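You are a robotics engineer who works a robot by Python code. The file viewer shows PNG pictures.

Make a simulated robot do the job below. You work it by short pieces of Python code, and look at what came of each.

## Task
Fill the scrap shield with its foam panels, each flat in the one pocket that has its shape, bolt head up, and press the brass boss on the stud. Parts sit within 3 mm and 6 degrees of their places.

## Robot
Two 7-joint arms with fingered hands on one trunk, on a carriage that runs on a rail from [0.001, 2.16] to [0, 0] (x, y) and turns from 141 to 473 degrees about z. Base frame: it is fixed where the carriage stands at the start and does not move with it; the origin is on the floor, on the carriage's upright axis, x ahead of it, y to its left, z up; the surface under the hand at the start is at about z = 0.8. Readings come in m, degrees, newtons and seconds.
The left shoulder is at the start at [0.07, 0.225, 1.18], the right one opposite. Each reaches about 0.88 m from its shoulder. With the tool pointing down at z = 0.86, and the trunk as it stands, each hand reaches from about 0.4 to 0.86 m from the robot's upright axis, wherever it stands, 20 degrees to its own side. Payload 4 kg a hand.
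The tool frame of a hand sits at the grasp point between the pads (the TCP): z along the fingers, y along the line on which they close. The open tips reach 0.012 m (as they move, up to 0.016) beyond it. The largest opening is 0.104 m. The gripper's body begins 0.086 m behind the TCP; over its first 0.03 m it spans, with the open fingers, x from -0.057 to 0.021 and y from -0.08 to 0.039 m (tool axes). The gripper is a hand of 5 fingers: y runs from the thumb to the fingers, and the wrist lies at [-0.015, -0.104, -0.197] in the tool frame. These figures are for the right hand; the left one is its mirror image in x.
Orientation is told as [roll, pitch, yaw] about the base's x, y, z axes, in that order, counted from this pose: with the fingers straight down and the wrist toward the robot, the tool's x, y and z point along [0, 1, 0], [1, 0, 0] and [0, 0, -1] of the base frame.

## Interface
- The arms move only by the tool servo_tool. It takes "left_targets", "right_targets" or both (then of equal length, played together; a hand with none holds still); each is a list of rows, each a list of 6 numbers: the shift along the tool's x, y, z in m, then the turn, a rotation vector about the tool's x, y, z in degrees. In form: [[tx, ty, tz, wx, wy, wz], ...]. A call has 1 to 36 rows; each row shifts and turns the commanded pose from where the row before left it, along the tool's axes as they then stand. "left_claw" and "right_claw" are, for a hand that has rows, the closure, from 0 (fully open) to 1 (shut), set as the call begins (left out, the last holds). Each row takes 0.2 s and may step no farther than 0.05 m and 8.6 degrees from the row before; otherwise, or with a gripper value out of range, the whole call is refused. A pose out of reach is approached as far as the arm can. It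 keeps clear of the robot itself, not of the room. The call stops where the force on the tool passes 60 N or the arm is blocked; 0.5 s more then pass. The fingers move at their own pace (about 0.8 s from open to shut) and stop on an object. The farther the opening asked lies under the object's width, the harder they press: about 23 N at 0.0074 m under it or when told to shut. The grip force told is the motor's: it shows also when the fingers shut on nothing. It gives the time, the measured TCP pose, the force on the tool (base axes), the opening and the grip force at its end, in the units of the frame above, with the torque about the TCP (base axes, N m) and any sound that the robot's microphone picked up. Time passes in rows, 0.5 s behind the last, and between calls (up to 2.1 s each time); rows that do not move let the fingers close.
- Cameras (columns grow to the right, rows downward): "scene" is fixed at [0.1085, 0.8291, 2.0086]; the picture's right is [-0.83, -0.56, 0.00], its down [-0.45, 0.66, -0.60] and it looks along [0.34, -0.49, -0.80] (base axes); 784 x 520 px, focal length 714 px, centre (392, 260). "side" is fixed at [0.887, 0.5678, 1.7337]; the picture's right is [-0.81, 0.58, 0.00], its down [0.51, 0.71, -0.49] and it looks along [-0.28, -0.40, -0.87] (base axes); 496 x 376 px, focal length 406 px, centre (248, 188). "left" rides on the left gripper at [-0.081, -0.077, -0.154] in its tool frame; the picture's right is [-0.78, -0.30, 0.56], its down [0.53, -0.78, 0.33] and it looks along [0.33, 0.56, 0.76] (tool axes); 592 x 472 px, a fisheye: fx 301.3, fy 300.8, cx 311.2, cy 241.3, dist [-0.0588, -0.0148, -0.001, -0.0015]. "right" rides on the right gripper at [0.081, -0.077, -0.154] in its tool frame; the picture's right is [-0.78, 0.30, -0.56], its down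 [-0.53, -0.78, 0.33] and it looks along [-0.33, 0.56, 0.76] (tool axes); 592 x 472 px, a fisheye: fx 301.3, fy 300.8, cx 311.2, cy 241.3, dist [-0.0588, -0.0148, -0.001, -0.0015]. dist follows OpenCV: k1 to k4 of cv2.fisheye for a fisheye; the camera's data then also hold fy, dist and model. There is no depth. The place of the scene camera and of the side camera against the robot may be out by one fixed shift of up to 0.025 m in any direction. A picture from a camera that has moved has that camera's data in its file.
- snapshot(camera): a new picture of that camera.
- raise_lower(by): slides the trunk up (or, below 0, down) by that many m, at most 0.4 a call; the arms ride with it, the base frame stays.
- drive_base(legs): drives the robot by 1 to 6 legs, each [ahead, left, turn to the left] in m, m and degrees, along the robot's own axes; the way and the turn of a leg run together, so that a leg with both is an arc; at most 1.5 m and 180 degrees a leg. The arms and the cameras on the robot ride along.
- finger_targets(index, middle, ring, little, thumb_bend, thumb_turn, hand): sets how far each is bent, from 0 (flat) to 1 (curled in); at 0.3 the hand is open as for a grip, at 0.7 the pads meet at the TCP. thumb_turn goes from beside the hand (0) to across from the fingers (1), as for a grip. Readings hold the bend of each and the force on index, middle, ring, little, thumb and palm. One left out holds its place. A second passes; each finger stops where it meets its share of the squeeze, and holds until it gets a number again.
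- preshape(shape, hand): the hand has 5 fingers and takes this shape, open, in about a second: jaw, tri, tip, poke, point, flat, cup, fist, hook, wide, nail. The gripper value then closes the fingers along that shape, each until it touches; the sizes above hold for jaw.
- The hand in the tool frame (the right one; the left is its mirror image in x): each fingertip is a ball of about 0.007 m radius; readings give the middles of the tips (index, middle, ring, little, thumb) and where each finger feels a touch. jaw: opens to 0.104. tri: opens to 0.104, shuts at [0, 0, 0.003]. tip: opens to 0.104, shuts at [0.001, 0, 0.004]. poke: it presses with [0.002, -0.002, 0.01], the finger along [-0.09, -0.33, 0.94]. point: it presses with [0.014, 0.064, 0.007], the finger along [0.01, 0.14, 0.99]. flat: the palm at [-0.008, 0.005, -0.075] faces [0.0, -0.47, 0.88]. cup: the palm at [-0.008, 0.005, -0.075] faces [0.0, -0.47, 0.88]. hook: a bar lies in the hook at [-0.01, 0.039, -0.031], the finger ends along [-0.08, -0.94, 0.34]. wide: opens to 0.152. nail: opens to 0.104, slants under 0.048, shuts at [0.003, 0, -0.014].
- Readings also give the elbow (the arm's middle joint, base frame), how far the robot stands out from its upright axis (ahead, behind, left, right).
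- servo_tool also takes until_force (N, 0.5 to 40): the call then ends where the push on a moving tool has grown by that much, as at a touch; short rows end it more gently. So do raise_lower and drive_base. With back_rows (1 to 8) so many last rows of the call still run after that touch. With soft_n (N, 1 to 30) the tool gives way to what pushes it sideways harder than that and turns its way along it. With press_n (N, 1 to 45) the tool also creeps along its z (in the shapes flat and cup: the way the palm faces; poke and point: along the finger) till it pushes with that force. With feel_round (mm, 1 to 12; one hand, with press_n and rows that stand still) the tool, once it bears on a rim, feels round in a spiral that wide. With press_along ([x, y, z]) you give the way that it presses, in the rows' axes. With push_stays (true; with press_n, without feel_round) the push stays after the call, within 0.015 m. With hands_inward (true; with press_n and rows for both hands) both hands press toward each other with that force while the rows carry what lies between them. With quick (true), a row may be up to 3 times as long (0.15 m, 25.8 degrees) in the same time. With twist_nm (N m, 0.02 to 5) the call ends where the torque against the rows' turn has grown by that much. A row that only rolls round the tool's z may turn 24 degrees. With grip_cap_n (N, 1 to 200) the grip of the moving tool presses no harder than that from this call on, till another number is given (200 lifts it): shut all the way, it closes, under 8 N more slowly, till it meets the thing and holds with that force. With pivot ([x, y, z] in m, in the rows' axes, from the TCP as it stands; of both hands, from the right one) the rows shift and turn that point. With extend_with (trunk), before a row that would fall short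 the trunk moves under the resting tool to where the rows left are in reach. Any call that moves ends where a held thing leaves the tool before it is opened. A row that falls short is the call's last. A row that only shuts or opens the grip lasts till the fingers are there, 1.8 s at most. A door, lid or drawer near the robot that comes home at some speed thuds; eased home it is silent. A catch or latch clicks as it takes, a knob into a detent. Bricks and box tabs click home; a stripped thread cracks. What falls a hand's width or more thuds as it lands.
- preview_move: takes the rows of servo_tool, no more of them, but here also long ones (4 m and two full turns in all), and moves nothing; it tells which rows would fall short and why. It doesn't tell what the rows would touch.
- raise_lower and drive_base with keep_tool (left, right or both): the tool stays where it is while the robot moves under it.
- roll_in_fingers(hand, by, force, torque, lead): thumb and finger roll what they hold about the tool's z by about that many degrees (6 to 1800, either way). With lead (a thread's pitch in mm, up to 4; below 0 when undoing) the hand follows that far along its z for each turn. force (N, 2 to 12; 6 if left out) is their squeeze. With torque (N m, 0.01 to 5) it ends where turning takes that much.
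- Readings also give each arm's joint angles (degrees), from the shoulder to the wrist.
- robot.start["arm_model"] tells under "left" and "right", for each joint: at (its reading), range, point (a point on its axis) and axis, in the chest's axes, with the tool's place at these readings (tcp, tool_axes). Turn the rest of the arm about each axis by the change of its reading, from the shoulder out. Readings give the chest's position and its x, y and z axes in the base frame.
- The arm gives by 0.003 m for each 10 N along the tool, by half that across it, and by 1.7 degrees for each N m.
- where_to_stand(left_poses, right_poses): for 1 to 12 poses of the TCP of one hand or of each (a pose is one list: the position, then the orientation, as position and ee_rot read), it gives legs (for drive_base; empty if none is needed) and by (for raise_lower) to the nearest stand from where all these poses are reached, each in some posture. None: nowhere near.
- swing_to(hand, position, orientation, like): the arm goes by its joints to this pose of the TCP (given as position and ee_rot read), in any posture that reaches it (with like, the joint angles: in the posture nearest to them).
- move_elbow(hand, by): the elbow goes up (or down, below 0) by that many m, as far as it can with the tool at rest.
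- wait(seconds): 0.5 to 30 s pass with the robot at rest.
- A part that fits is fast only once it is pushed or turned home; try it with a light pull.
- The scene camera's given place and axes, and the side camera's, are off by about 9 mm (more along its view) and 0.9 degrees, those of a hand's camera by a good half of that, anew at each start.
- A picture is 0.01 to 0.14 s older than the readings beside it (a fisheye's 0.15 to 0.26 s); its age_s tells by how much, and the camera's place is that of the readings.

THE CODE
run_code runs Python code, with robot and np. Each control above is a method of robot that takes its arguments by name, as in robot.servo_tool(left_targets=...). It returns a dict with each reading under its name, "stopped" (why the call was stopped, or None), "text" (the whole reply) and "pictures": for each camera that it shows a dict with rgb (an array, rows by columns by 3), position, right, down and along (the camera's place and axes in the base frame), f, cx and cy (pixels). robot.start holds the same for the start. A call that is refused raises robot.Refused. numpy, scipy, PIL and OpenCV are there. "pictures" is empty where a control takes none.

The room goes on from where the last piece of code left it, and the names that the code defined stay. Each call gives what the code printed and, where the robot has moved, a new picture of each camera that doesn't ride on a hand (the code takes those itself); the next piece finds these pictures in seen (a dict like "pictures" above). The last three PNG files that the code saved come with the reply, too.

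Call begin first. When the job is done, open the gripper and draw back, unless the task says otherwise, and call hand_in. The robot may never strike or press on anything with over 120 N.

Request:
begin()

```text
The code runs in /workdir/runs/start0.
time: 0.0
left_position: [0.5129, 0.3575, 1.0333]
left_ee_rot: [0.1, 0.0, 0.0]
left_ft_force: [0.1, 0.0, -0.8]
left_torque: [0.01, -0.02, 0.03]
left_opening: 0.1035
left_grip_force: 0.0
left_shape: jaw
left_bend: [0.3, 0.3, 0.3, 0.3, 0.3, 0.97]
left_finger forces: [0.1, 0.1, 0.0, 0.0, 0.0, 0.1]
left_fingertips: [[-0.0062, 0.0581, 0.0034], [0.0114, 0.0596, 0.0047], [0.0277, 0.06, -0.0006], [0.0435, 0.0573, -0.0188], [0.0003, -0.0587, 0.0029]]
left_joint angles: [34.3, 56.6, -7.9, 118.5, 55.6, -97.0, 27.9]
left_elbow: [0.194, 0.5111, 1.0342]
right_position: [0.6203, -0.0691, 1.0552]
right_ee_rot: [0.0, 0.0, 0.1]
right_ft_force: [-0.4, -0.2, 0.3]
right_torque: [0.0, -0.01, 0.03]
right_opening: 0.1034
right_grip_force: 0.1
right_shape: jaw
right_bend: [0.3, 0.3, 0.3, 0.3, 0.3, 0.97]
right_finger forces: [0.1, 0.0, 0.0, 0.0, 0.1, 0.1]
right_fingertips: [[0.0056, 0.0575, 0.0025], [-0.0114, 0.0586, 0.0047], [-0.0281, 0.0581, 0.0006], [-0.0428, 0.0572, -0.0194], [0.0001, -0.059, 0.0018]]
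right_joint angles: [84.7, 26.4, -70.6, 95.4, -127.1, 91.2, -117.9]
right_elbow: [0.3816, -0.3573, 1.1561]
trunk travel left (down, up): [-0.675, 0.265]
robot x, y, heading: [-0.0007, 0.0005, 0.1]
stands out: [0.697, 0.228, 2.38, 0.432]
chest position: [-0.0, 0.0004, 1.1812]
chest axes: [[1.0, 0.0, 0.0], [0.0, 1.0, 0.0], [0.0, 0.0, 1.0]]
at 0 s; pictures: scene, side
```

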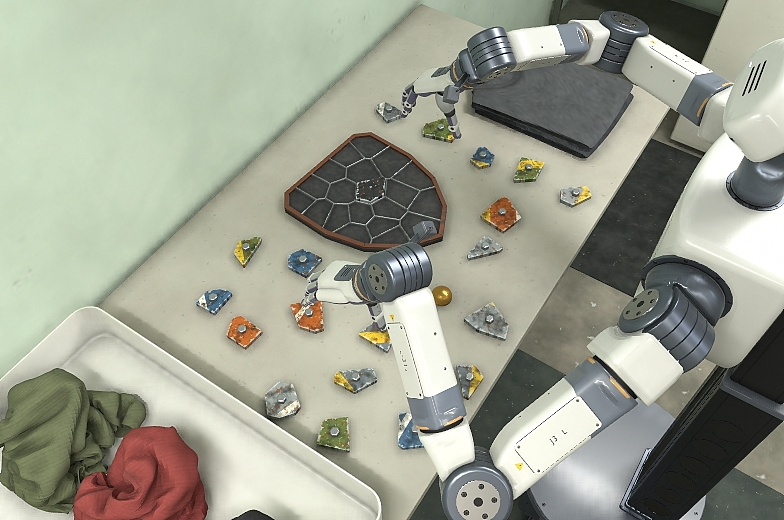

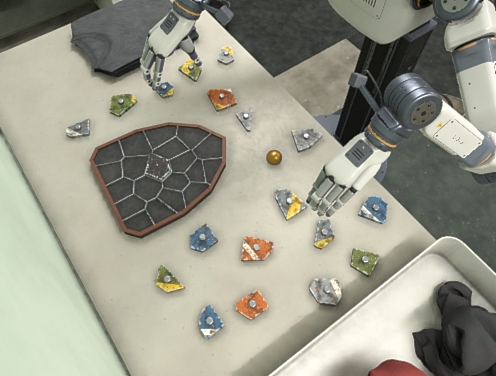

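```python
import numpy as np, cv2, os, pickle
from PIL import Image
print(robot.start.keys())
print(robot.start['arm_model'])
for k,v in robot.start['pictures'].items():
    print(k,{a:b for a,b in v.items() if a!='rgb'})
r=robot.snapshot(camera='left'); print(r['text'])
L=r['pictures']['left']
print({a:b for a,b in L.items() if a!='rgb'})
r=robot.snapshot(camera='right')
R=r['pictures']['right']
print({a:b for a,b in R.items() if a!='rgb'})
def save(name,img,s=1):
    im=Image.fromarray(np.ascontiguousarray(img).astype(np.uint8))
    if s!=1: im=im.resize((int(im.width*s),int(im.height*s)),Image.LANCZOS)
    im.save(name)
save('l.png',L['rgb'],2);save('r.png',R['rgb'],2)
save('s.png',robot.start['pictures']['scene']['rgb'][80:480,170:620],3)
print(os.getcwd())
```

```text
dict_keys(['stopped', 'text', 'time', 'left_position', 'left_ee_rot', 'left_ft_force', 'left_torque', 'left_opening', 'left_grip_force', 'left_shape', 'left_bend', 'left_finger forces', 'left_fingertips', 'left_joint angles', 'left_elbow', 'right_position', 'right_ee_rot', 'right_ft_force', 'right_torque', 'right_opening', 'right_grip_force', 'right_shape', 'right_bend', 'right_finger forces', 'right_fingertips', 'right_joint angles', 'right_elbow', 'trunk travel left (down, up)', 'robot x, y, heading', 'stands out', 'chest position', 'chest axes', 'pictures', 'arm_model'])
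{'left': {'at': [34.33, 56.56, -7.86, 118.46, 55.64, -97.0, 27.88], 'range': [[-66.0, 170.0], [-23.0, 147.0], [-147.0, 147.0], [2.0, 144.0], [-164.0, 164.0], [-115.0, 115.0], [-172.0, 172.0]], 'point': [[0.07, 0.155, 0.0], [0.07, 0.225, 0.0], [0.1017, 0.3101, -0.0464], [0.1933, 0.5072, -0.1454], [0.2714, 0.4737, -0.085], [0.408, 0.3727, 0.0511], [0.4411, 0.3727, 0.0071]], 'axis': [[0.0, -1.0, 0.0], [0.8258, 0.0, 0.564], [-0.3108, -0.8345, 0.4551], [0.3533, -0.5459, -0.7597], [-0.6276, 0.4639, -0.6252], [-0.3733, -0.8841, -0.2813], [-0.6017, -0.0001, 0.7987]], 'slides': [False, False, False, False, False, False, False], 'tcp': [0.5124, 0.3577, -0.1462], 'tool_axes': [[-0.0003, 1.0, -0.0001], [1.0, 0.0003, -0.0002], [-0.0002, -0.0001, -1.0]]}, 'right': {'at': [84.7, 26.37, -70.63, 95.4, -127.14, 91.16, -117.94], 'range': [[-66.0, 170.0], [-23.0, 147.0], [-147.0, 147.0], [2.0, 144.0], [-164.0, 164.0], [-115.0, 115.0], [-172.0, 172.0]], 'point': [[0.07, -0.155, 0.0], [0.07, -0.225, 0.0], [0.161, -0.2703, -0.0084], [0.3823, -0.3591, -0.0223], [0.4379, -0.2759, 0.0071], [0.5166, -0.0837, 0.072], [0.5497, -0.0837, 0.0281]], 'axis': [[0.0, -1.0, 0.0], [-0.0923, 0.0, -0.9957], [0.8921, -0.4441, -0.0827], [-0.0596, -0.2972, 0.953], [0.3618, 0.8833, 0.2981], [-0.7057, 0.4684, -0.5316], [0.6018, 0.0002, -0.7987]], 'slides': [False, False, False, False, False, False, False], 'tcp': [0.6211, -0.0686, -0.1252], 'tool_axes': [[-0.0001, 1.0, 0.0001], [1.0, 0.0001, -0.0001], [-0.0001, 0.0001, -1.0]]}}
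scene {'position': array([0.1085, 0.8291, 2.0086]), 'right': array([-0.8258, -0.5639,  0.    ]), 'down': array([-0.4517,  0.6615, -0.5987]), 'along': array([ 0.3376, -0.4944, -0.801 ]), 'f': 714.3, 'cx': 392.0, 'cy': 260.0, 'age_s': 0.053}
right {'position': array([0.5439, 0.0122, 1.2096]), 'right': array([ 0.2971, -0.7758,  0.5566]), 'down': array([-0.7759, -0.5359, -0.3328]), 'along': array([ 0.5565, -0.3329, -0.7612]), 'f': 301.3, 'cx': 311.2, 'cy': 241.3, 'fy': 300.8, 'dist': array([-0.0588, -0.0148, -0.001 , -0.0015]), 'model': 'fisheye', 'age_s': 0.241}
left {'position': array([0.4351, 0.2767, 1.1881]), 'right': array([-0.2967, -0.7763, -0.5561]), 'down': array([-0.7778,  0.5344, -0.331 ]), 'along': array([ 0.5541,  0.3344, -0.7623]), 'f': 301.3, 'cx': 311.2, 'cy': 241.3, 'fy': 300.8, 'dist': array([-0.0588, -0.0148, -0.001 , -0.0015]), 'model': 'fisheye', 'age_s': 0.234}
side {'position': array([0.887 , 0.5678, 1.7337]), 'right': array([-0.8134,  0.5817,  0.    ]), 'down': array([ 0.5081,  0.7105, -0.4869]), 'along': array([-0.2832, -0.396 , -0.8735]), 'f': 405.8, 'cx': 248.0, 'cy': 188.0, 'age_s': 0.052}
taken
{'position': array([0.4351, 0.2767, 1.1881]), 'right': array([-0.2967, -0.7763, -0.5561]), 'down': array([-0.7778,  0.5344, -0.331 ]), 'along': array([ 0.5541,  0.3344, -0.7623]), 'f': 301.3, 'cx': 311.2, 'cy': 241.3, 'fy': 300.8, 'dist': array([-0.0588, -0.0148, -0.001 , -0.0015]), 'model': 'fisheye', 'age_s': 0.234}
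{'position': array([0.5439, 0.0122, 1.2096]), 'right': array([ 0.2971, -0.7758,  0.5566]), 'down': array([-0.7759, -0.5359, -0.3328]), 'along': array([ 0.5565, -0.3329, -0.7612]), 'f': 301.3, 'cx': 311.2, 'cy': 241.3, 'fy': 300.8, 'dist': array([-0.0588, -0.0148, -0.001 , -0.0015]), 'model': 'fisheye', 'age_s': 0.241}
/workdir/runs/start0
at 0 s; pictures: l.png, r.png, s.png
```

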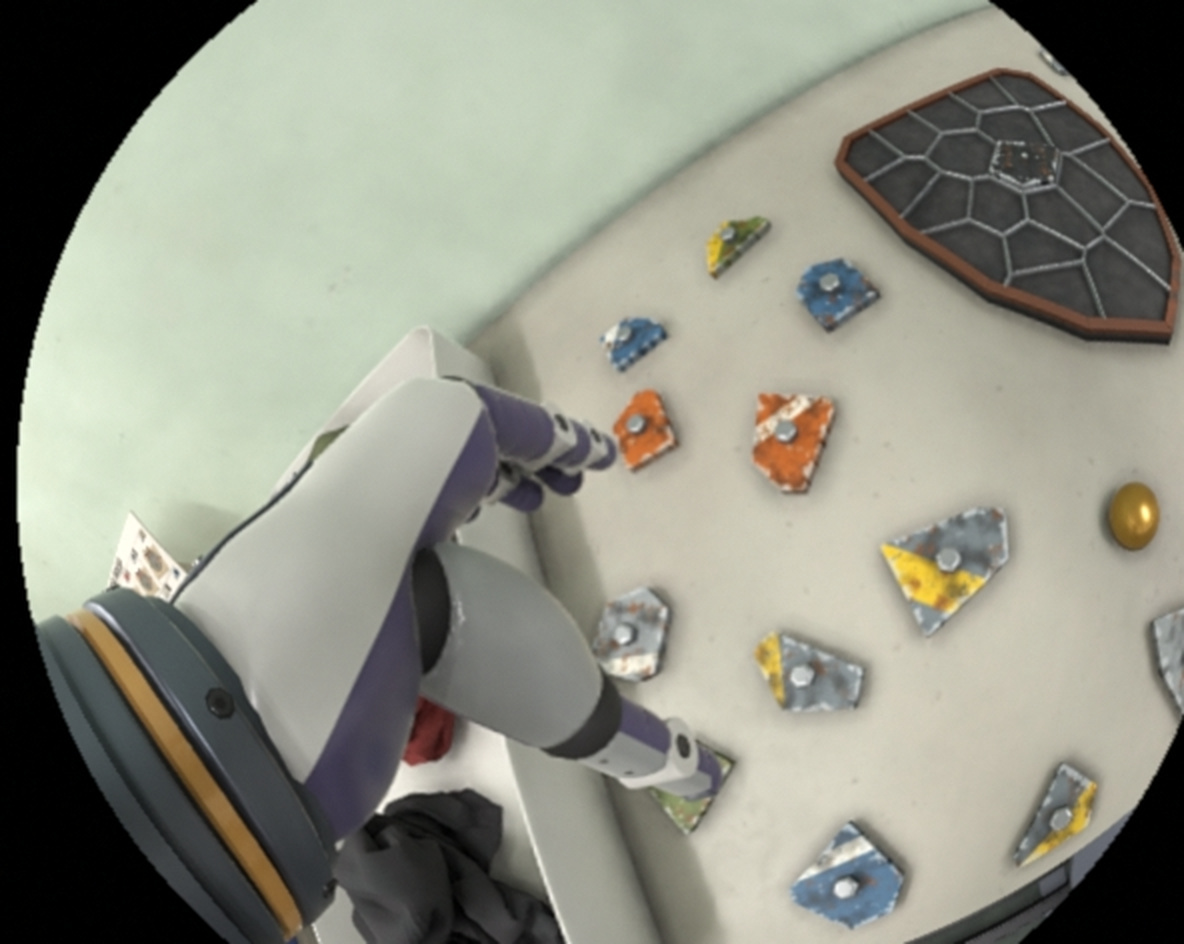

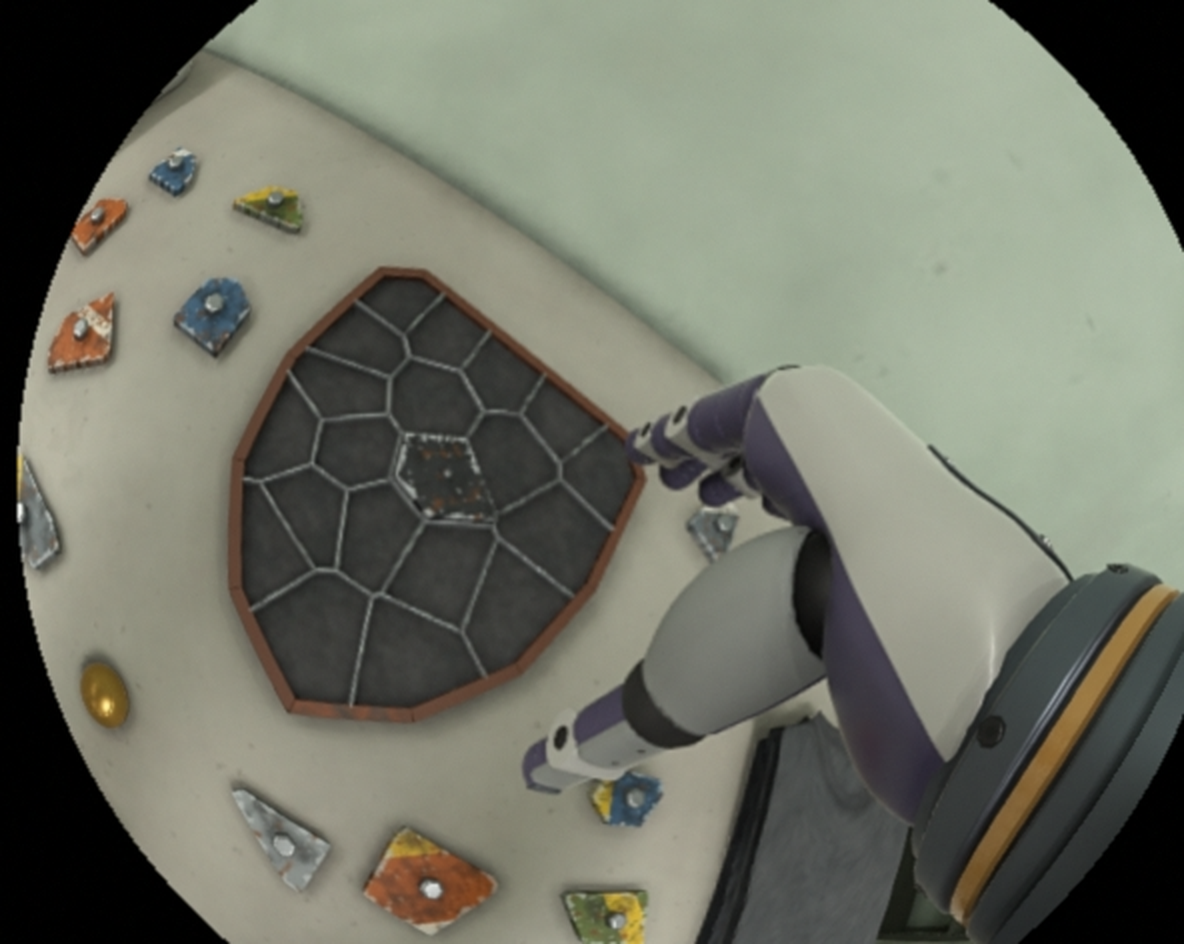

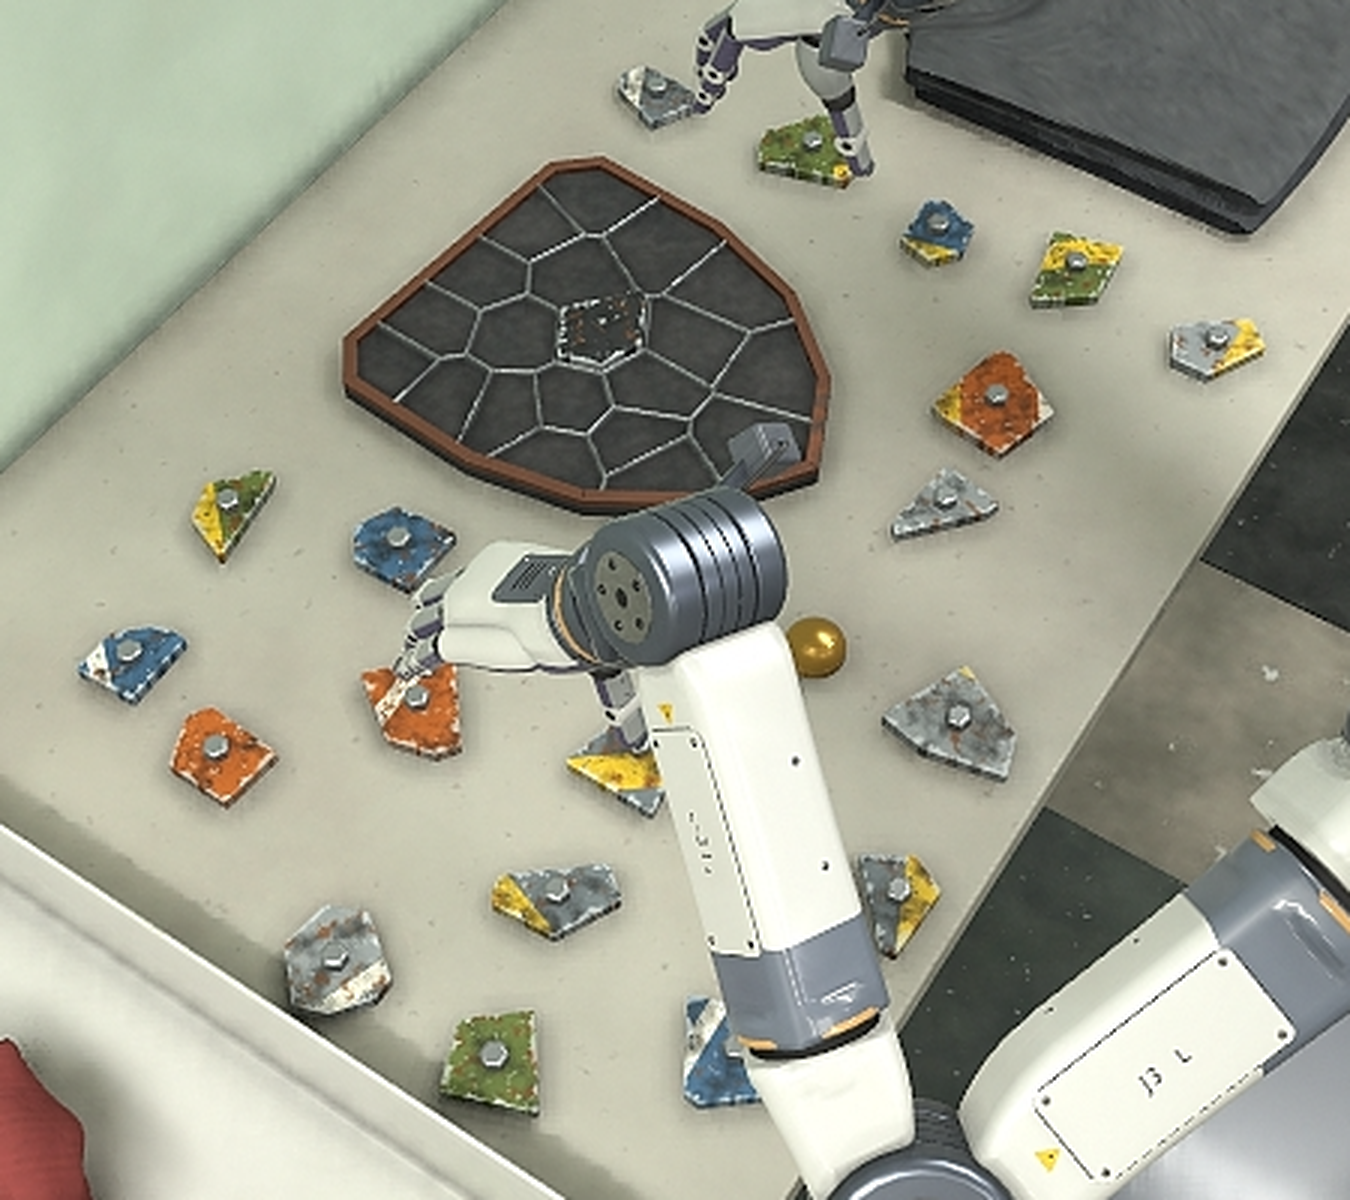

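```python
import time
lib = r'''
import numpy as np, cv2, pickle, time
from PIL import Image
from scipy.spatial.transform import Rotation as Rot
R0=np.array([[0,1,0],[1,0,0],[0,0,-1.]]).T
def rpy2R(e): return Rot.from_euler('xyz',e,degrees=True).as_matrix()@R0
def R2rpy(R): return Rot.from_matrix(R@R0.T).as_euler('xyz',degrees=True)
def save(name,img,s=1):
    im=Image.fromarray(np.ascontiguousarray(np.clip(img,0,255)).astype(np.uint8))
    if s!=1: im=im.resize((int(im.width*s),int(im.height*s)),Image.LANCZOS)
    im.save(name)
def camR(c):
    M=np.array([c['right'],c['down'],c['along']]).T
    u,s,vt=np.linalg.svd(M); return u@vt
def proj_c(c,Pc):
    x,y,z=Pc[...,0],Pc[...,1],Pc[...,2]
    if c.get('model')=='fisheye':
        r=np.hypot(x,y)+1e-12; th=np.arctan2(r,z); k=c['dist']
        td=th*(1+k[0]*th**2+k[1]*th**4+k[2]*th**6+k[3]*th**8)
        u=c['f']*td*x/r+c['cx']; v=c['fy']*td*y/r+c['cy']
        bad=th>1.25
        u=np.where(bad,-1e3,u); v=np.where(bad,-1e3,v)
        return np.stack([u,v],-1)
    return np.stack([c['f']*x/z+c['cx'],c['f']*y/z+c['cy']],-1)
def proj(c,P):
    P=np.asarray(P,float)
    return proj_c(c,(P-c['position'])@camR(c))
def ray_c(c,uv):
    uv=np.asarray(uv,float)
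    if c.get('model')=='fisheye':
        a=(uv[...,0]-c['cx'])/c['f']; b=(uv[...,1]-c['cy'])/c['fy']
        td=np.hypot(a,b)+1e-12; th=td.copy(); k=c['dist']
        for _ in range(12):
            f=th*(1+k[0]*th**2+k[1]*th**4+k[2]*th**6+k[3]*th**8)-td
            df=1+3*k[0]*th**2+5*k[1]*th**4+7*k[2]*th**6+9*k[3]*th**8
            th=th-f/df
        d=np.stack([np.sin(th)*a/td,np.sin(th)*b/td,np.cos(th)],-1)
    else:
        d=np.stack([(uv[...,0]-c['cx'])/c['f'],(uv[...,1]-c['cy'])/c['f'],np.ones(uv.shape[:-1])],-1)
        d/=np.linalg.norm(d,axis=-1,keepdims=True)
    return d
def ray(c,uv): return ray_c(c,uv)@camR(c).T
def hit(c,uv,z):
    d=ray(c,uv); t=(z-c['position'][2])/d[...,2]
    return c['position']+d*t[...,None]
def ortho(c,x0,x1,y0,y1,z,res,interp=cv2.INTER_CUBIC):
    # up = +x, left = +y ; pixel (col,row): x=x1-row*res, y=y1-col*res
    xs=x1-np.arange(int(round((x1-x0)/res)))*res; ys=y1-np.arange(int(round((y1-y0)/res)))*res
    X,Y=np.meshgrid(xs,ys,indexing='ij')
    uv=proj(c,np.stack([X,Y,np.full_like(X,z)],-1)).astype(np.float32)
    return cv2.remap(c['rgb'],uv[...,0],uv[...,1],interp)
def grid(img,x0,x1,y0,y1,res,step=0.05):
    img=img.copy()
    for x in np.arange(np.ceil(x0/step)*step,x1,step):
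        r=int(round((x1-x)/res)); cv2.line(img,(0,r),(12,r),(255,0,0),1); cv2.putText(img,'%.2f'%x,(14,r+4),0,0.4,(255,0,0),1)
    for y in np.arange(np.ceil(y0/step)*step,y1,step):
        q=int(round((y1-y)/res)); cv2.line(img,(q,0),(q,12),(255,0,0),1); cv2.putText(img,'%.2f'%y,(q-14,24),0,0.4,(255,0,0),1)
    return img
'''
open('lib.py','w').write(lib); exec(lib)
P0=robot.start['pictures']
for n in ['scene','side']:
    save('o_%s.png'%n,grid(ortho(P0[n],0.2,1.0,-0.4,0.7,0.81,0.001),0.2,1.0,-0.4,0.7,0.001))
a=ortho(L,0.2,1.0,-0.4,0.7,0.81,0.001);b=ortho(R,0.2,1.0,-0.4,0.7,0.81,0.001)
save('o_h.png',grid(((a.astype(int)+b)//2).astype(np.uint8),0.2,1.0,-0.4,0.7,0.001))
print([m for m in dir(robot) if not m.startswith('_')])
```

```text
['Refused', 'start']
at 0 s; pictures: o_scene.png, o_side.png, o_h.png
```

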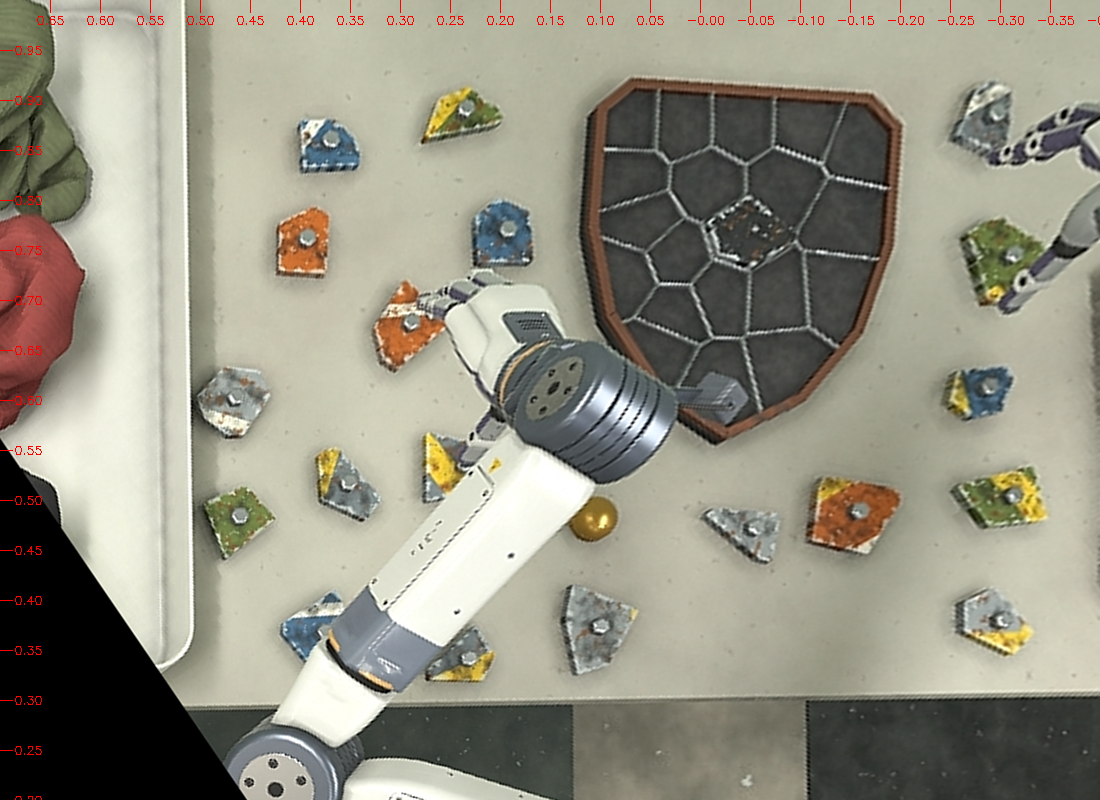

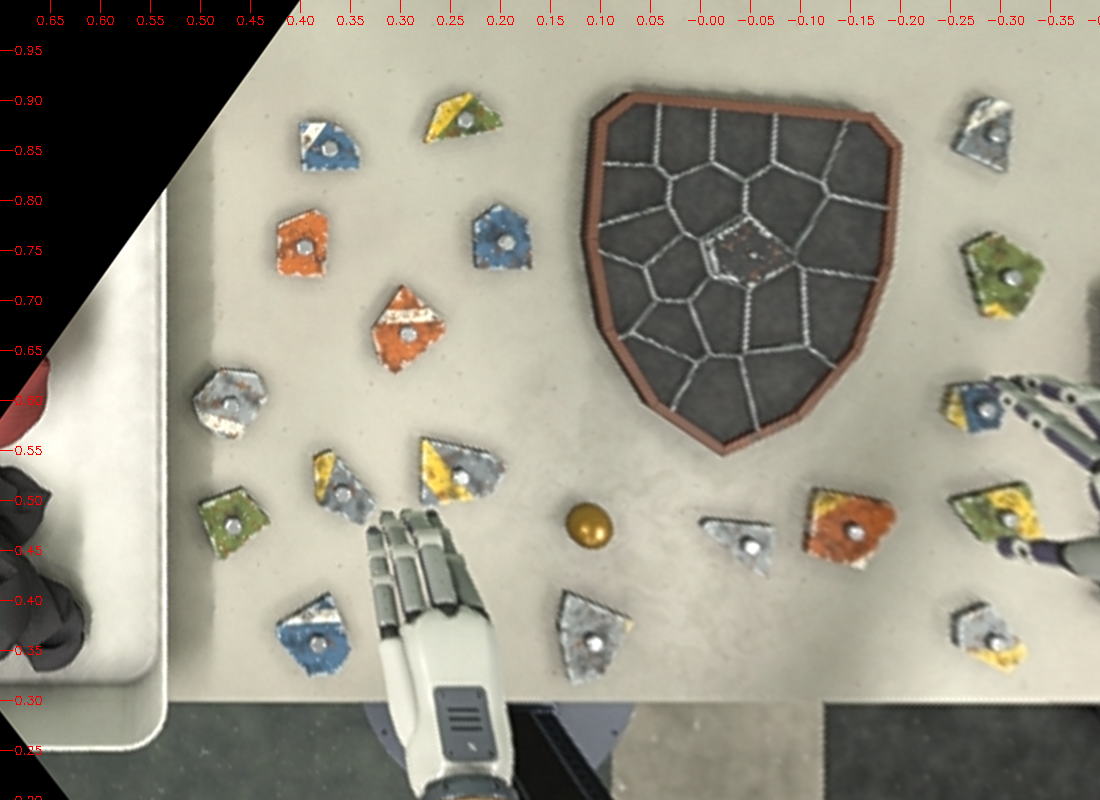

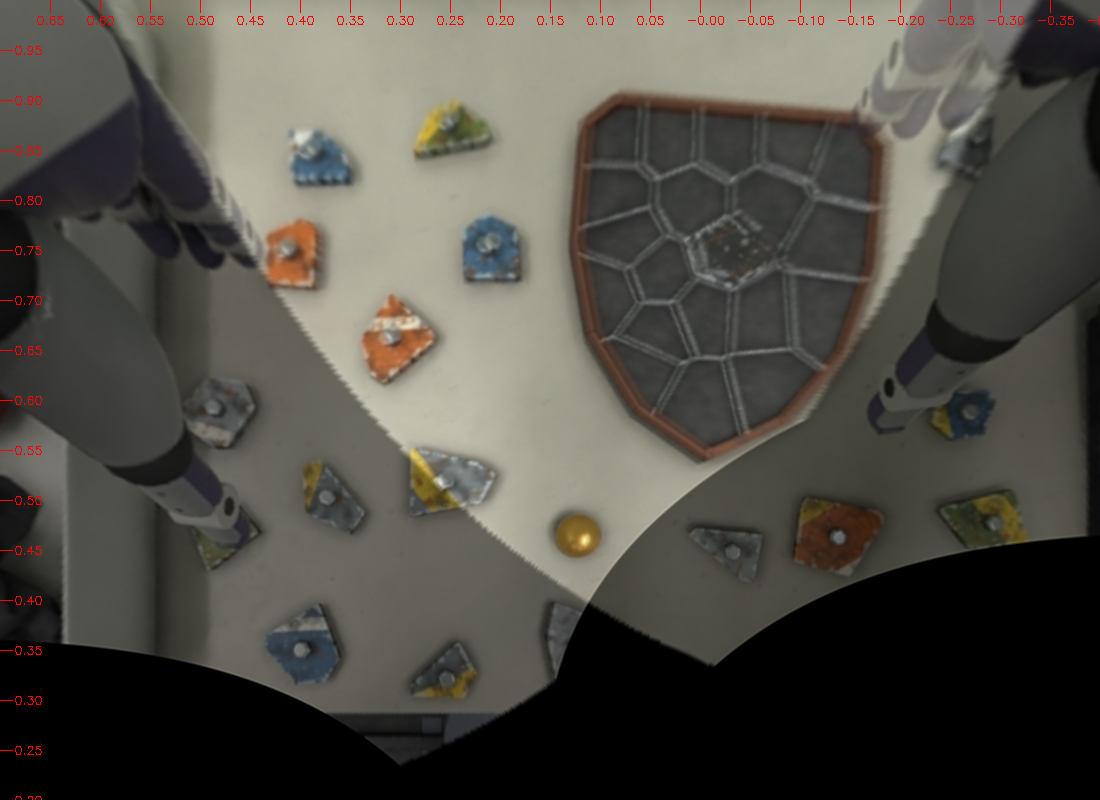

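```python
lib2 = r'''
ST={'r':robot.start}
VIEWS=[]
def upd(r):
    if 'left_position' in r: ST['r']=r
    return r
def pose(h,r=None):
    r=r or ST['r']; return np.array(r[h+'_position'],float), rpy2R(r[h+'_ee_rot'])
def mkrows(p0,Ra,p1,Rb,step=0.03,astep=7.0,n=None,rv=None):
    if rv is None: rv=Rot.from_matrix(Ra.T@Rb).as_rotvec()
    d=np.asarray(p1)-p0
    if n is None: n=max(1,int(np.ceil(np.linalg.norm(d)/step)),int(np.ceil(np.degrees(np.linalg.norm(rv))/astep)))
    rows=[];Rc=Ra.copy();dR=Rot.from_rotvec(rv/n).as_matrix()
    for i in range(n):
        rows.append([float(v) for v in list(Rc.T@d/n)+list(np.degrees(rv/n))]); Rc=Rc@dR
    return rows
def brief(r,h):
    print(h,'t=%.1f'%r['time'],'pos',np.round(r[h+'_position'],4),'rot',r[h+'_ee_rot'],'F',r[h+'_ft_force'],'open',r[h+'_opening'],'grip',r[h+'_grip_force'],'stopped',r['stopped'])
def servo(h,rows,claw=None,**kw):
    r=None
    for i in range(0,len(rows),36):
        a={h+'_targets':rows[i:i+36]}
        if claw is not None: a[h+'_claw']=float(claw)
        r=upd(robot.servo_tool(**a,**kw))
        if r['stopped']: break
    return r
def goto(h,p,e,step=0.03,astep=7.0,claw=None,verbose=True,**kw):
    p0,Ra=pose(h); Rb=rpy2R(e) if np.ndim(e)==1 else e
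    r=servo(h,mkrows(p0,Ra,np.array(p,float),Rb,step,astep),claw,**kw)
    if verbose: brief(r,h)
    return r
def prev(h,p,e):
    p0,Ra=pose(h); Rb=rpy2R(e) if np.ndim(e)==1 else e
    rows=mkrows(p0,Ra,np.array(p,float),Rb,0.05,8.5)
    return robot.preview_move(**{h+'_targets':rows[:36]})
def snap(h,tag=''):
    c=robot.snapshot(camera=h)['pictures'][h]; c=dict(c)
    c['hand']=h; c['tag']=tag
    if h in('left','right'):
        c['tp'],c['tR']=pose(h); c['q']=list(ST['r'][h+'_joint angles']); c['tips']=np.array(ST['r'][h+'_fingertips']); c['shape']=ST['r'][h+'_shape']
    c['id']=len(VIEWS); VIEWS.append(c); return c
'''
open('lib2.py','w').write(lib2); exec(lib2)
for p,e in [([0.7,-0.1,0.9],[0,0,0]),([0.86,-0.1,0.83],[0,0,0]),([0.86,0.06,0.83],[0,0,0]),([0.7,-0.1,0.9],[0,0,90]),([0.7,-0.1,0.9],[0,0,-90]),([0.7,-0.1,0.9],[0,0,150]),([0.35,-0.3,0.83],[0,0,0])]:
    r=prev('right',p,e); print(p,e,r['text']); 
print(r.keys())
```

```text
[0.7, -0.1, 0.9] [0, 0, 0] every row is in reach
right fingertips at the last pose, as now bent (base frame): [[0.759, -0.094, 0.897], [0.76, -0.111, 0.896], [0.76, -0.128, 0.9], [0.758, -0.143, 0.919], [0.642, -0.099, 0.898]]
[0.86, -0.1, 0.83] [0, 0, 0] right hand would fall short: row 6, 7 (row 6: the arm is stretched; short by 0.015 m and 0.0 degrees; no clear posture reaches the last pose from here; with extend_with the robot looks for a place from which the rows are in reach)
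right fingertips at the last pose, as now bent (base frame): [[0.918, -0.094, 0.826], [0.919, -0.111, 0.825], [0.919, -0.128, 0.829], [0.917, -0.143, 0.848], [0.801, -0.1, 0.827]]
[0.86, 0.06, 0.83] [0, 0, 0] right hand would fall short: row 6, 7, 8 (row 6: joint 4 at its end (1 is at the shoulder); short by 0.02 m and 0.0 degrees; no clear posture reaches the last pose from here; with extend_with the robot looks for a place from which the rows are in reach)
right fingertips at the last pose, as now bent (base frame): [[0.919, 0.066, 0.827], [0.92, 0.049, 0.826], [0.92, 0.032, 0.83], [0.918, 0.017, 0.849], [0.802, 0.06, 0.828]]
[0.7, -0.1, 0.9] [0, 0, 90] right hand would fall short: row 6, 7, 8, 9, 10, 11 (row 6: joint 7 at its end (1 is at the shoulder); short by 0.013 m and 7.0 degrees; another posture of the arm reaches the last pose; with extend_with the robot looks for a place from which the rows are in reach)
right fingertips at the last pose, as now bent (base frame): [[0.695, -0.042, 0.897], [0.712, -0.041, 0.896], [0.729, -0.041, 0.9], [0.744, -0.043, 0.919], [0.701, -0.159, 0.898]]
[0.7, -0.1, 0.9] [0, 0, -90] every row is in reach
right fingertips at the last pose, as now bent (base frame): [[0.707, -0.158, 0.897], [0.69, -0.159, 0.896], [0.673, -0.159, 0.9], [0.658, -0.157, 0.919], [0.701, -0.041, 0.898]]
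[0.7, -0.1, 0.9] [0, 0, 150] right hand would fall short: row 6, 7, 8, 9, 10, 11, 12, 13, 14, 15, 16, 17, 18 (row 6: joint 7 at its end (1 is at the shoulder); short by 0.006 m and 5.0 degrees; no clear posture reaches the last pose from here; with extend_with the robot looks for a place from which the rows are in reach)
right fingertips at the last pose, as now bent (base frame): [[0.647, -0.075, 0.897], [0.655, -0.06, 0.896], [0.664, -0.045, 0.9], [0.673, -0.033, 0.919], [0.752, -0.129, 0.898]]
[0.35, -0.3, 0.83] [0, 0, 0] every row is in reach
right fingertips at the last pose, as now bent (base frame): [[0.408, -0.293, 0.827], [0.409, -0.31, 0.826], [0.409, -0.327, 0.83], [0.407, -0.342, 0.849], [0.291, -0.299, 0.828]]
dict_keys(['stopped', 'text', 'every row is in reach', 'right fingertips at the last pose, as now bent (base frame)', 'pictures'])
at 0 s; pictures: scene, side
```

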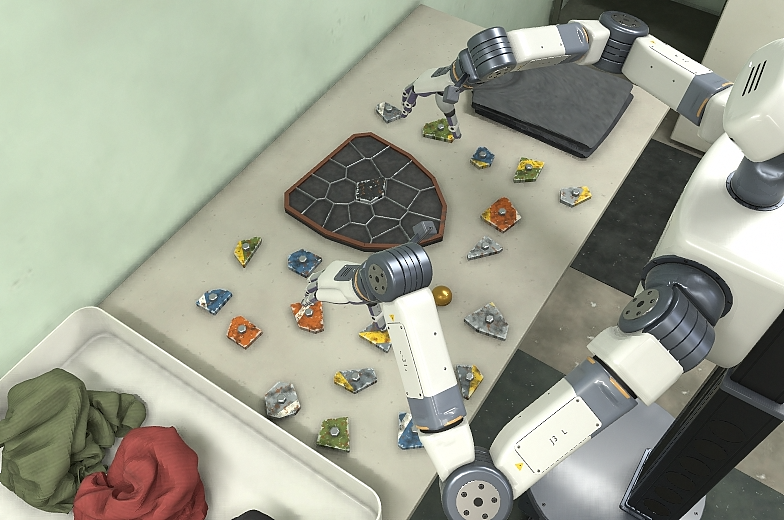

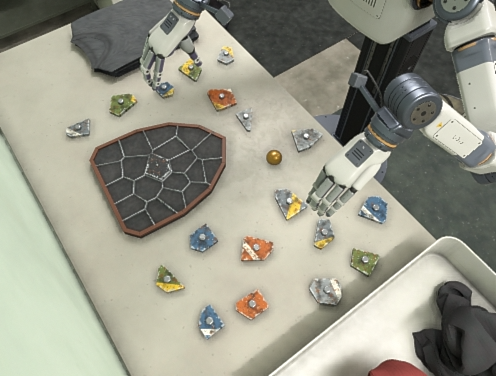

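```python
lib3 = r'''
AM=robot.start['arm_model']
def fk(h,q,full=False):
    m=AM[h]; Rr=np.eye(3); t=np.zeros(3); pts=[];axs=[]
    for i in range(7):
        a=np.array(m['axis'][i]); a=a/np.linalg.norm(a); p=np.array(m['point'][i])
        pts.append(Rr@p+t); axs.append(Rr@a)
        th=np.radians(q[i]-m['at'][i]); K=np.array([[0,-a[2],a[1]],[a[2],0,-a[0]],[-a[1],a[0],0]])
        Ri=np.eye(3)+np.sin(th)*K+(1-np.cos(th))*K@K
        t=t+Rr@(p-Ri@p); Rr=Rr@Ri
    P=Rr@np.array(m['tcp'])+t; Rt=Rr@np.array(m['tool_axes']).T
    if full: return P,Rt,np.array(pts),np.array(axs)
    return P,Rt
def chest(r=None):
    r=r or ST['r']; return np.array(r['chest position']),np.array(r['chest axes']).T
def fkw(h,r=None):
    r=r or ST['r']; cp,cR=chest(r); P,Rt=fk(h,r[h+'_joint angles']); return cp+cR@P,cR@Rt
'''
open('lib3.py','w').write(lib3); exec(lib3)
r=upd(robot.preshape(shape='tip',hand='right')); print(r['text'])
c=snap('right','start'); 
for p,e in [([0.70,-0.12,0.93],[0,0,0])]:
    r=goto('right',p,e); c=snap('right','survey'); print(r['right_joint angles'],fkw('right')[0])
save('a.png',c['rgb'],2)
```

```text
time: 0.9
left_position: [0.5128, 0.3575, 1.0333]
left_ee_rot: [0.1, 0.0, 0.0]
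left_ft_force: [0.0, 0.1, -0.6]
left_torque: [0.0, 0.0, -0.02]
left_opening: 0.1035
left_grip_force: 0.0
left_shape: jaw
left_bend: [0.3, 0.3, 0.3, 0.3, 0.3, 0.97]
left_finger forces: [0.1, 0.0, 0.0, 0.1, 0.1, 0.1]
left_fingertips: [[-0.0062, 0.0581, 0.0034], [0.0114, 0.0596, 0.0047], [0.0277, 0.06, -0.0006], [0.0435, 0.0573, -0.0188], [0.0003, -0.0587, 0.0029]]
left_joint angles: [34.3, 56.6, -7.9, 118.5, 55.6, -97.0, 27.9]
left_elbow: [0.194, 0.5111, 1.0342]
right_position: [0.6202, -0.0691, 1.0553]
right_ee_rot: [0.0, 0.0, 0.1]
right_ft_force: [-0.9, 0.3, 0.3]
right_torque: [0.0, -0.02, -0.01]
right_opening: 0.1031
right_grip_force: 0.1
right_shape: tip
right_bend: [0.31, 0.9, 0.92, 0.92, 0.3, 0.97]
right_finger forces: [0.0, 0.0, 0.0, 0.0, 0.0, 0.0]
right_fingertips: [[0.0012, 0.0586, 0.0032], [-0.0095, -0.0025, -0.0423], [-0.0247, -0.0083, -0.0506], [-0.0372, -0.0085, -0.0561], [0.0001, -0.059, 0.0018]]
right_joint angles: [84.7, 26.4, -70.6, 95.4, -127.1, 91.2, -117.9]
right_elbow: [0.3816, -0.3573, 1.1561]
trunk travel left (down, up): [-0.675, 0.265]
robot x, y, heading: [-0.0007, 0.0005, 0.1]
stands out: [0.688, 0.228, 2.38, 0.432]
chest position: [-0.0, 0.0004, 1.1812]
chest axes: [[1.0, 0.0, 0.0], [0.0, 1.0, 0.0], [0.0, 0.0, 1.0]]
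right t=2.6 pos [ 0.7012 -0.1208  0.9283] rot [0.0, 0.1, 0.1] F [-0.5, 0.5, -0.5] open 0.1036 grip 0.1 stopped None
[75.4, 27.3, -75.8, 78.4, -132.9, 70.6, -127.2] [ 0.70097447 -0.12006771  0.93033008]
at 3 s; pictures: scene, side, a.png
```

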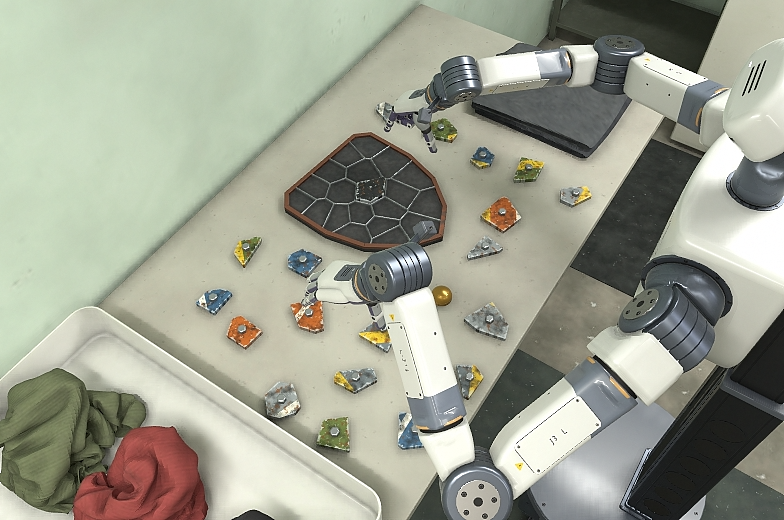

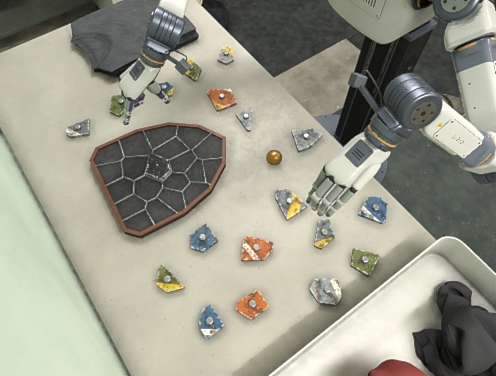

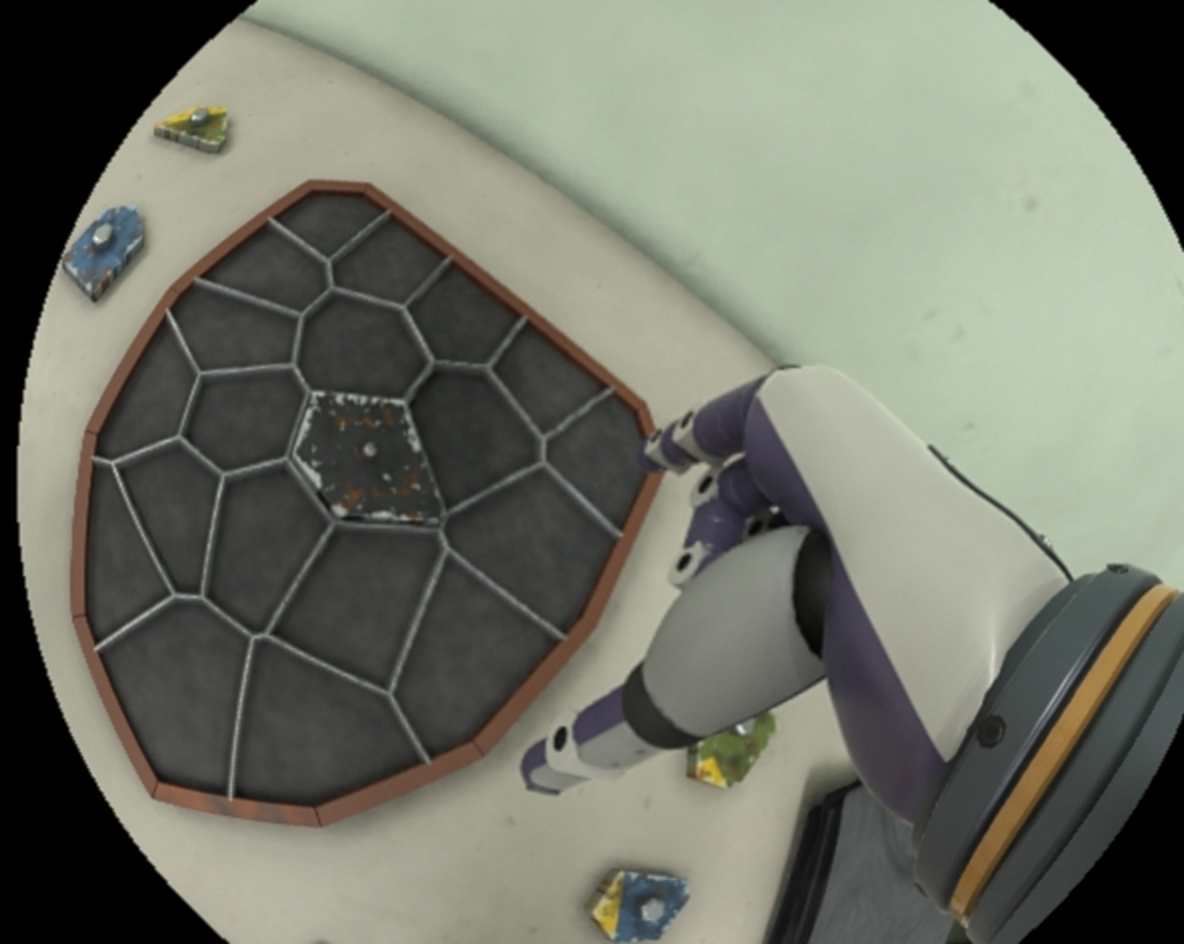

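```python
def look(h,p,e,tag='survey',check=True):
    if check:
        t=prev(h,p,e)['text']
        if not t.startswith('every row'):
            print('skip',p,e,t[:200]); return None
    r=goto(h,p,e,verbose=False)
    if r['stopped']: print('STOP',r['stopped']); raise RuntimeError
    r=upd(robot.wait(seconds=0.5))
    c=snap(h,tag)
    print(c['id'],np.round(c['tp'],4),r[h+'_ee_rot'],r[h+'_joint angles'],np.round(fkw(h)[0]-c['tp'],4))
    return c
lst=[([0.78,-0.10,0.88],[0,0,0]),([0.78,-0.2,0.88],[0,0,0]),([0.70,-0.16,0.88],[0,0,25]),([0.76,-0.02,0.89],[0,0,0]),([0.66,-0.04,0.88],[0,0,0]),
([0.72,-0.1,0.88],[0,0,-30]),([0.68,-0.12,0.88],[0,0,-60]),([0.62,-0.12,0.88],[0,0,-90]),([0.62,-0.12,0.95],[0,0,-90]),([0.58,-0.05,0.9],[0,0,-120]),([0.66,-0.1,0.92],[0,0,-60]),([0.74,-0.06,0.92],[20,0,0]),([0.70,-0.06,0.92],[15,20,0]),([0.76,-0.1,0.92],[0,-15,0])]
cs=[look('right',p,e) for p,e in lst]
cs=[c for c in cs if c is not None]
def sheet(cs,n=4,s=0.75):
    ims=[cv2.resize(c['rgb'] if isinstance(c,dict) else c,None,fx=s,fy=s,interpolation=cv2.INTER_AREA if s<1 else cv2.INTER_CUBIC) for c in cs]
    while len(ims)%n: ims.append(ims[0]*0)
    return np.vstack([np.hstack(ims[i:i+n]) for i in range(0,len(ims),n)])
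save('a.png',sheet(cs))
```

```text
2 [ 0.7795 -0.0988  0.8823] [0.0, 0.0, 0.1] [75.4, 11.4, -76.7, 45.9, -130.4, 57.2, -139.5] [0.     0.0008 0.0004]
3 [ 0.7778 -0.1994  0.8791] [0.0, -0.1, -0.5] [73.3, 22.7, -73.4, 50.8, -127.2, 55.4, -147.0] [ 0.0021  0.0001 -0.0006]
4 [ 0.7016 -0.1607  0.8806] [-0.1, -0.1, 25.1] [69.6, 33.8, -73.5, 73.6, -116.8, 53.6, -164.6] [ 0.001   0.0001 -0.0011]
5 [ 0.7593 -0.0195  0.8888] [0.1, 0.3, 0.1] [76.0, 3.8, -77.6, 45.5, -134.0, 61.3, -132.5] [-0.0002 -0.0011 -0.0007]
6 [ 0.6612 -0.0403  0.8821] [0.0, -0.2, 0.1] [71.4, 20.2, -79.7, 82.1, -140.9, 73.4, -115.2] [-0.0008  0.0005 -0.0018]
7 [ 0.7193 -0.1012  0.8779] [0.1, -0.1, -30.2] [72.4, 13.2, -76.8, 62.5, -145.7, 82.4, -99.9] [0.0004 0.0008 0.0019]
8 [ 0.6806 -0.1197  0.8796] [0.0, -0.2, -59.9] [77.8, 11.3, -87.1, 62.3, -135.5, 98.5, -69.9] [-0.0007 -0.0006  0.0006]
9 [ 0.6188 -0.12    0.8814] [0.0, -0.1, -90.0] [82.9, 9.3, -96.6, 63.3, -114.6, 110.2, -37.4] [ 0.0003 -0.0002  0.0002]
10 [ 0.6203 -0.1207  0.9503] [0.0, 0.5, -89.8] [95.3, 9.8, -104.6, 66.1, -100.9, 109.6, -37.2] [-0.0012  0.0002  0.0004]
11 [ 0.5809 -0.0495  0.8986] [-0.1, -0.3, -120.2] [87.3, -4.1, -104.0, 47.3, -88.4, 114.9, -9.7] [-0.001   0.0009 -0.0004]
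12 [ 0.6596 -0.1004  0.9204] [-0.2, 0.1, -60.1] [95.3, 9.5, -110.4, 68.5, -110.1, 92.2, -59.5] [-0.0003  0.0006  0.0003]
13 [ 0.7407 -0.0605  0.9204] [19.7, -0.2, 0.0] [89.0, 22.5, -103.0, 65.5, -104.7, 39.2, -120.0] [ 0.0012  0.0012 -0.    ]
14 [ 0.6993 -0.0586  0.9197] [15.2, 20.0, 0.2] [89.7, 16.5, -99.5, 54.2, -85.7, 60.5, -135.1] [ 0.0015 -0.001   0.0006]
15 [ 0.7598 -0.1008  0.9205] [0.1, -14.8, 0.0] [93.5, 20.9, -113.6, 72.1, -135.2, 45.5, -99.1] [ 0.0003  0.0009 -0.0001]
at 31 s; pictures: scene, side, a.png
```

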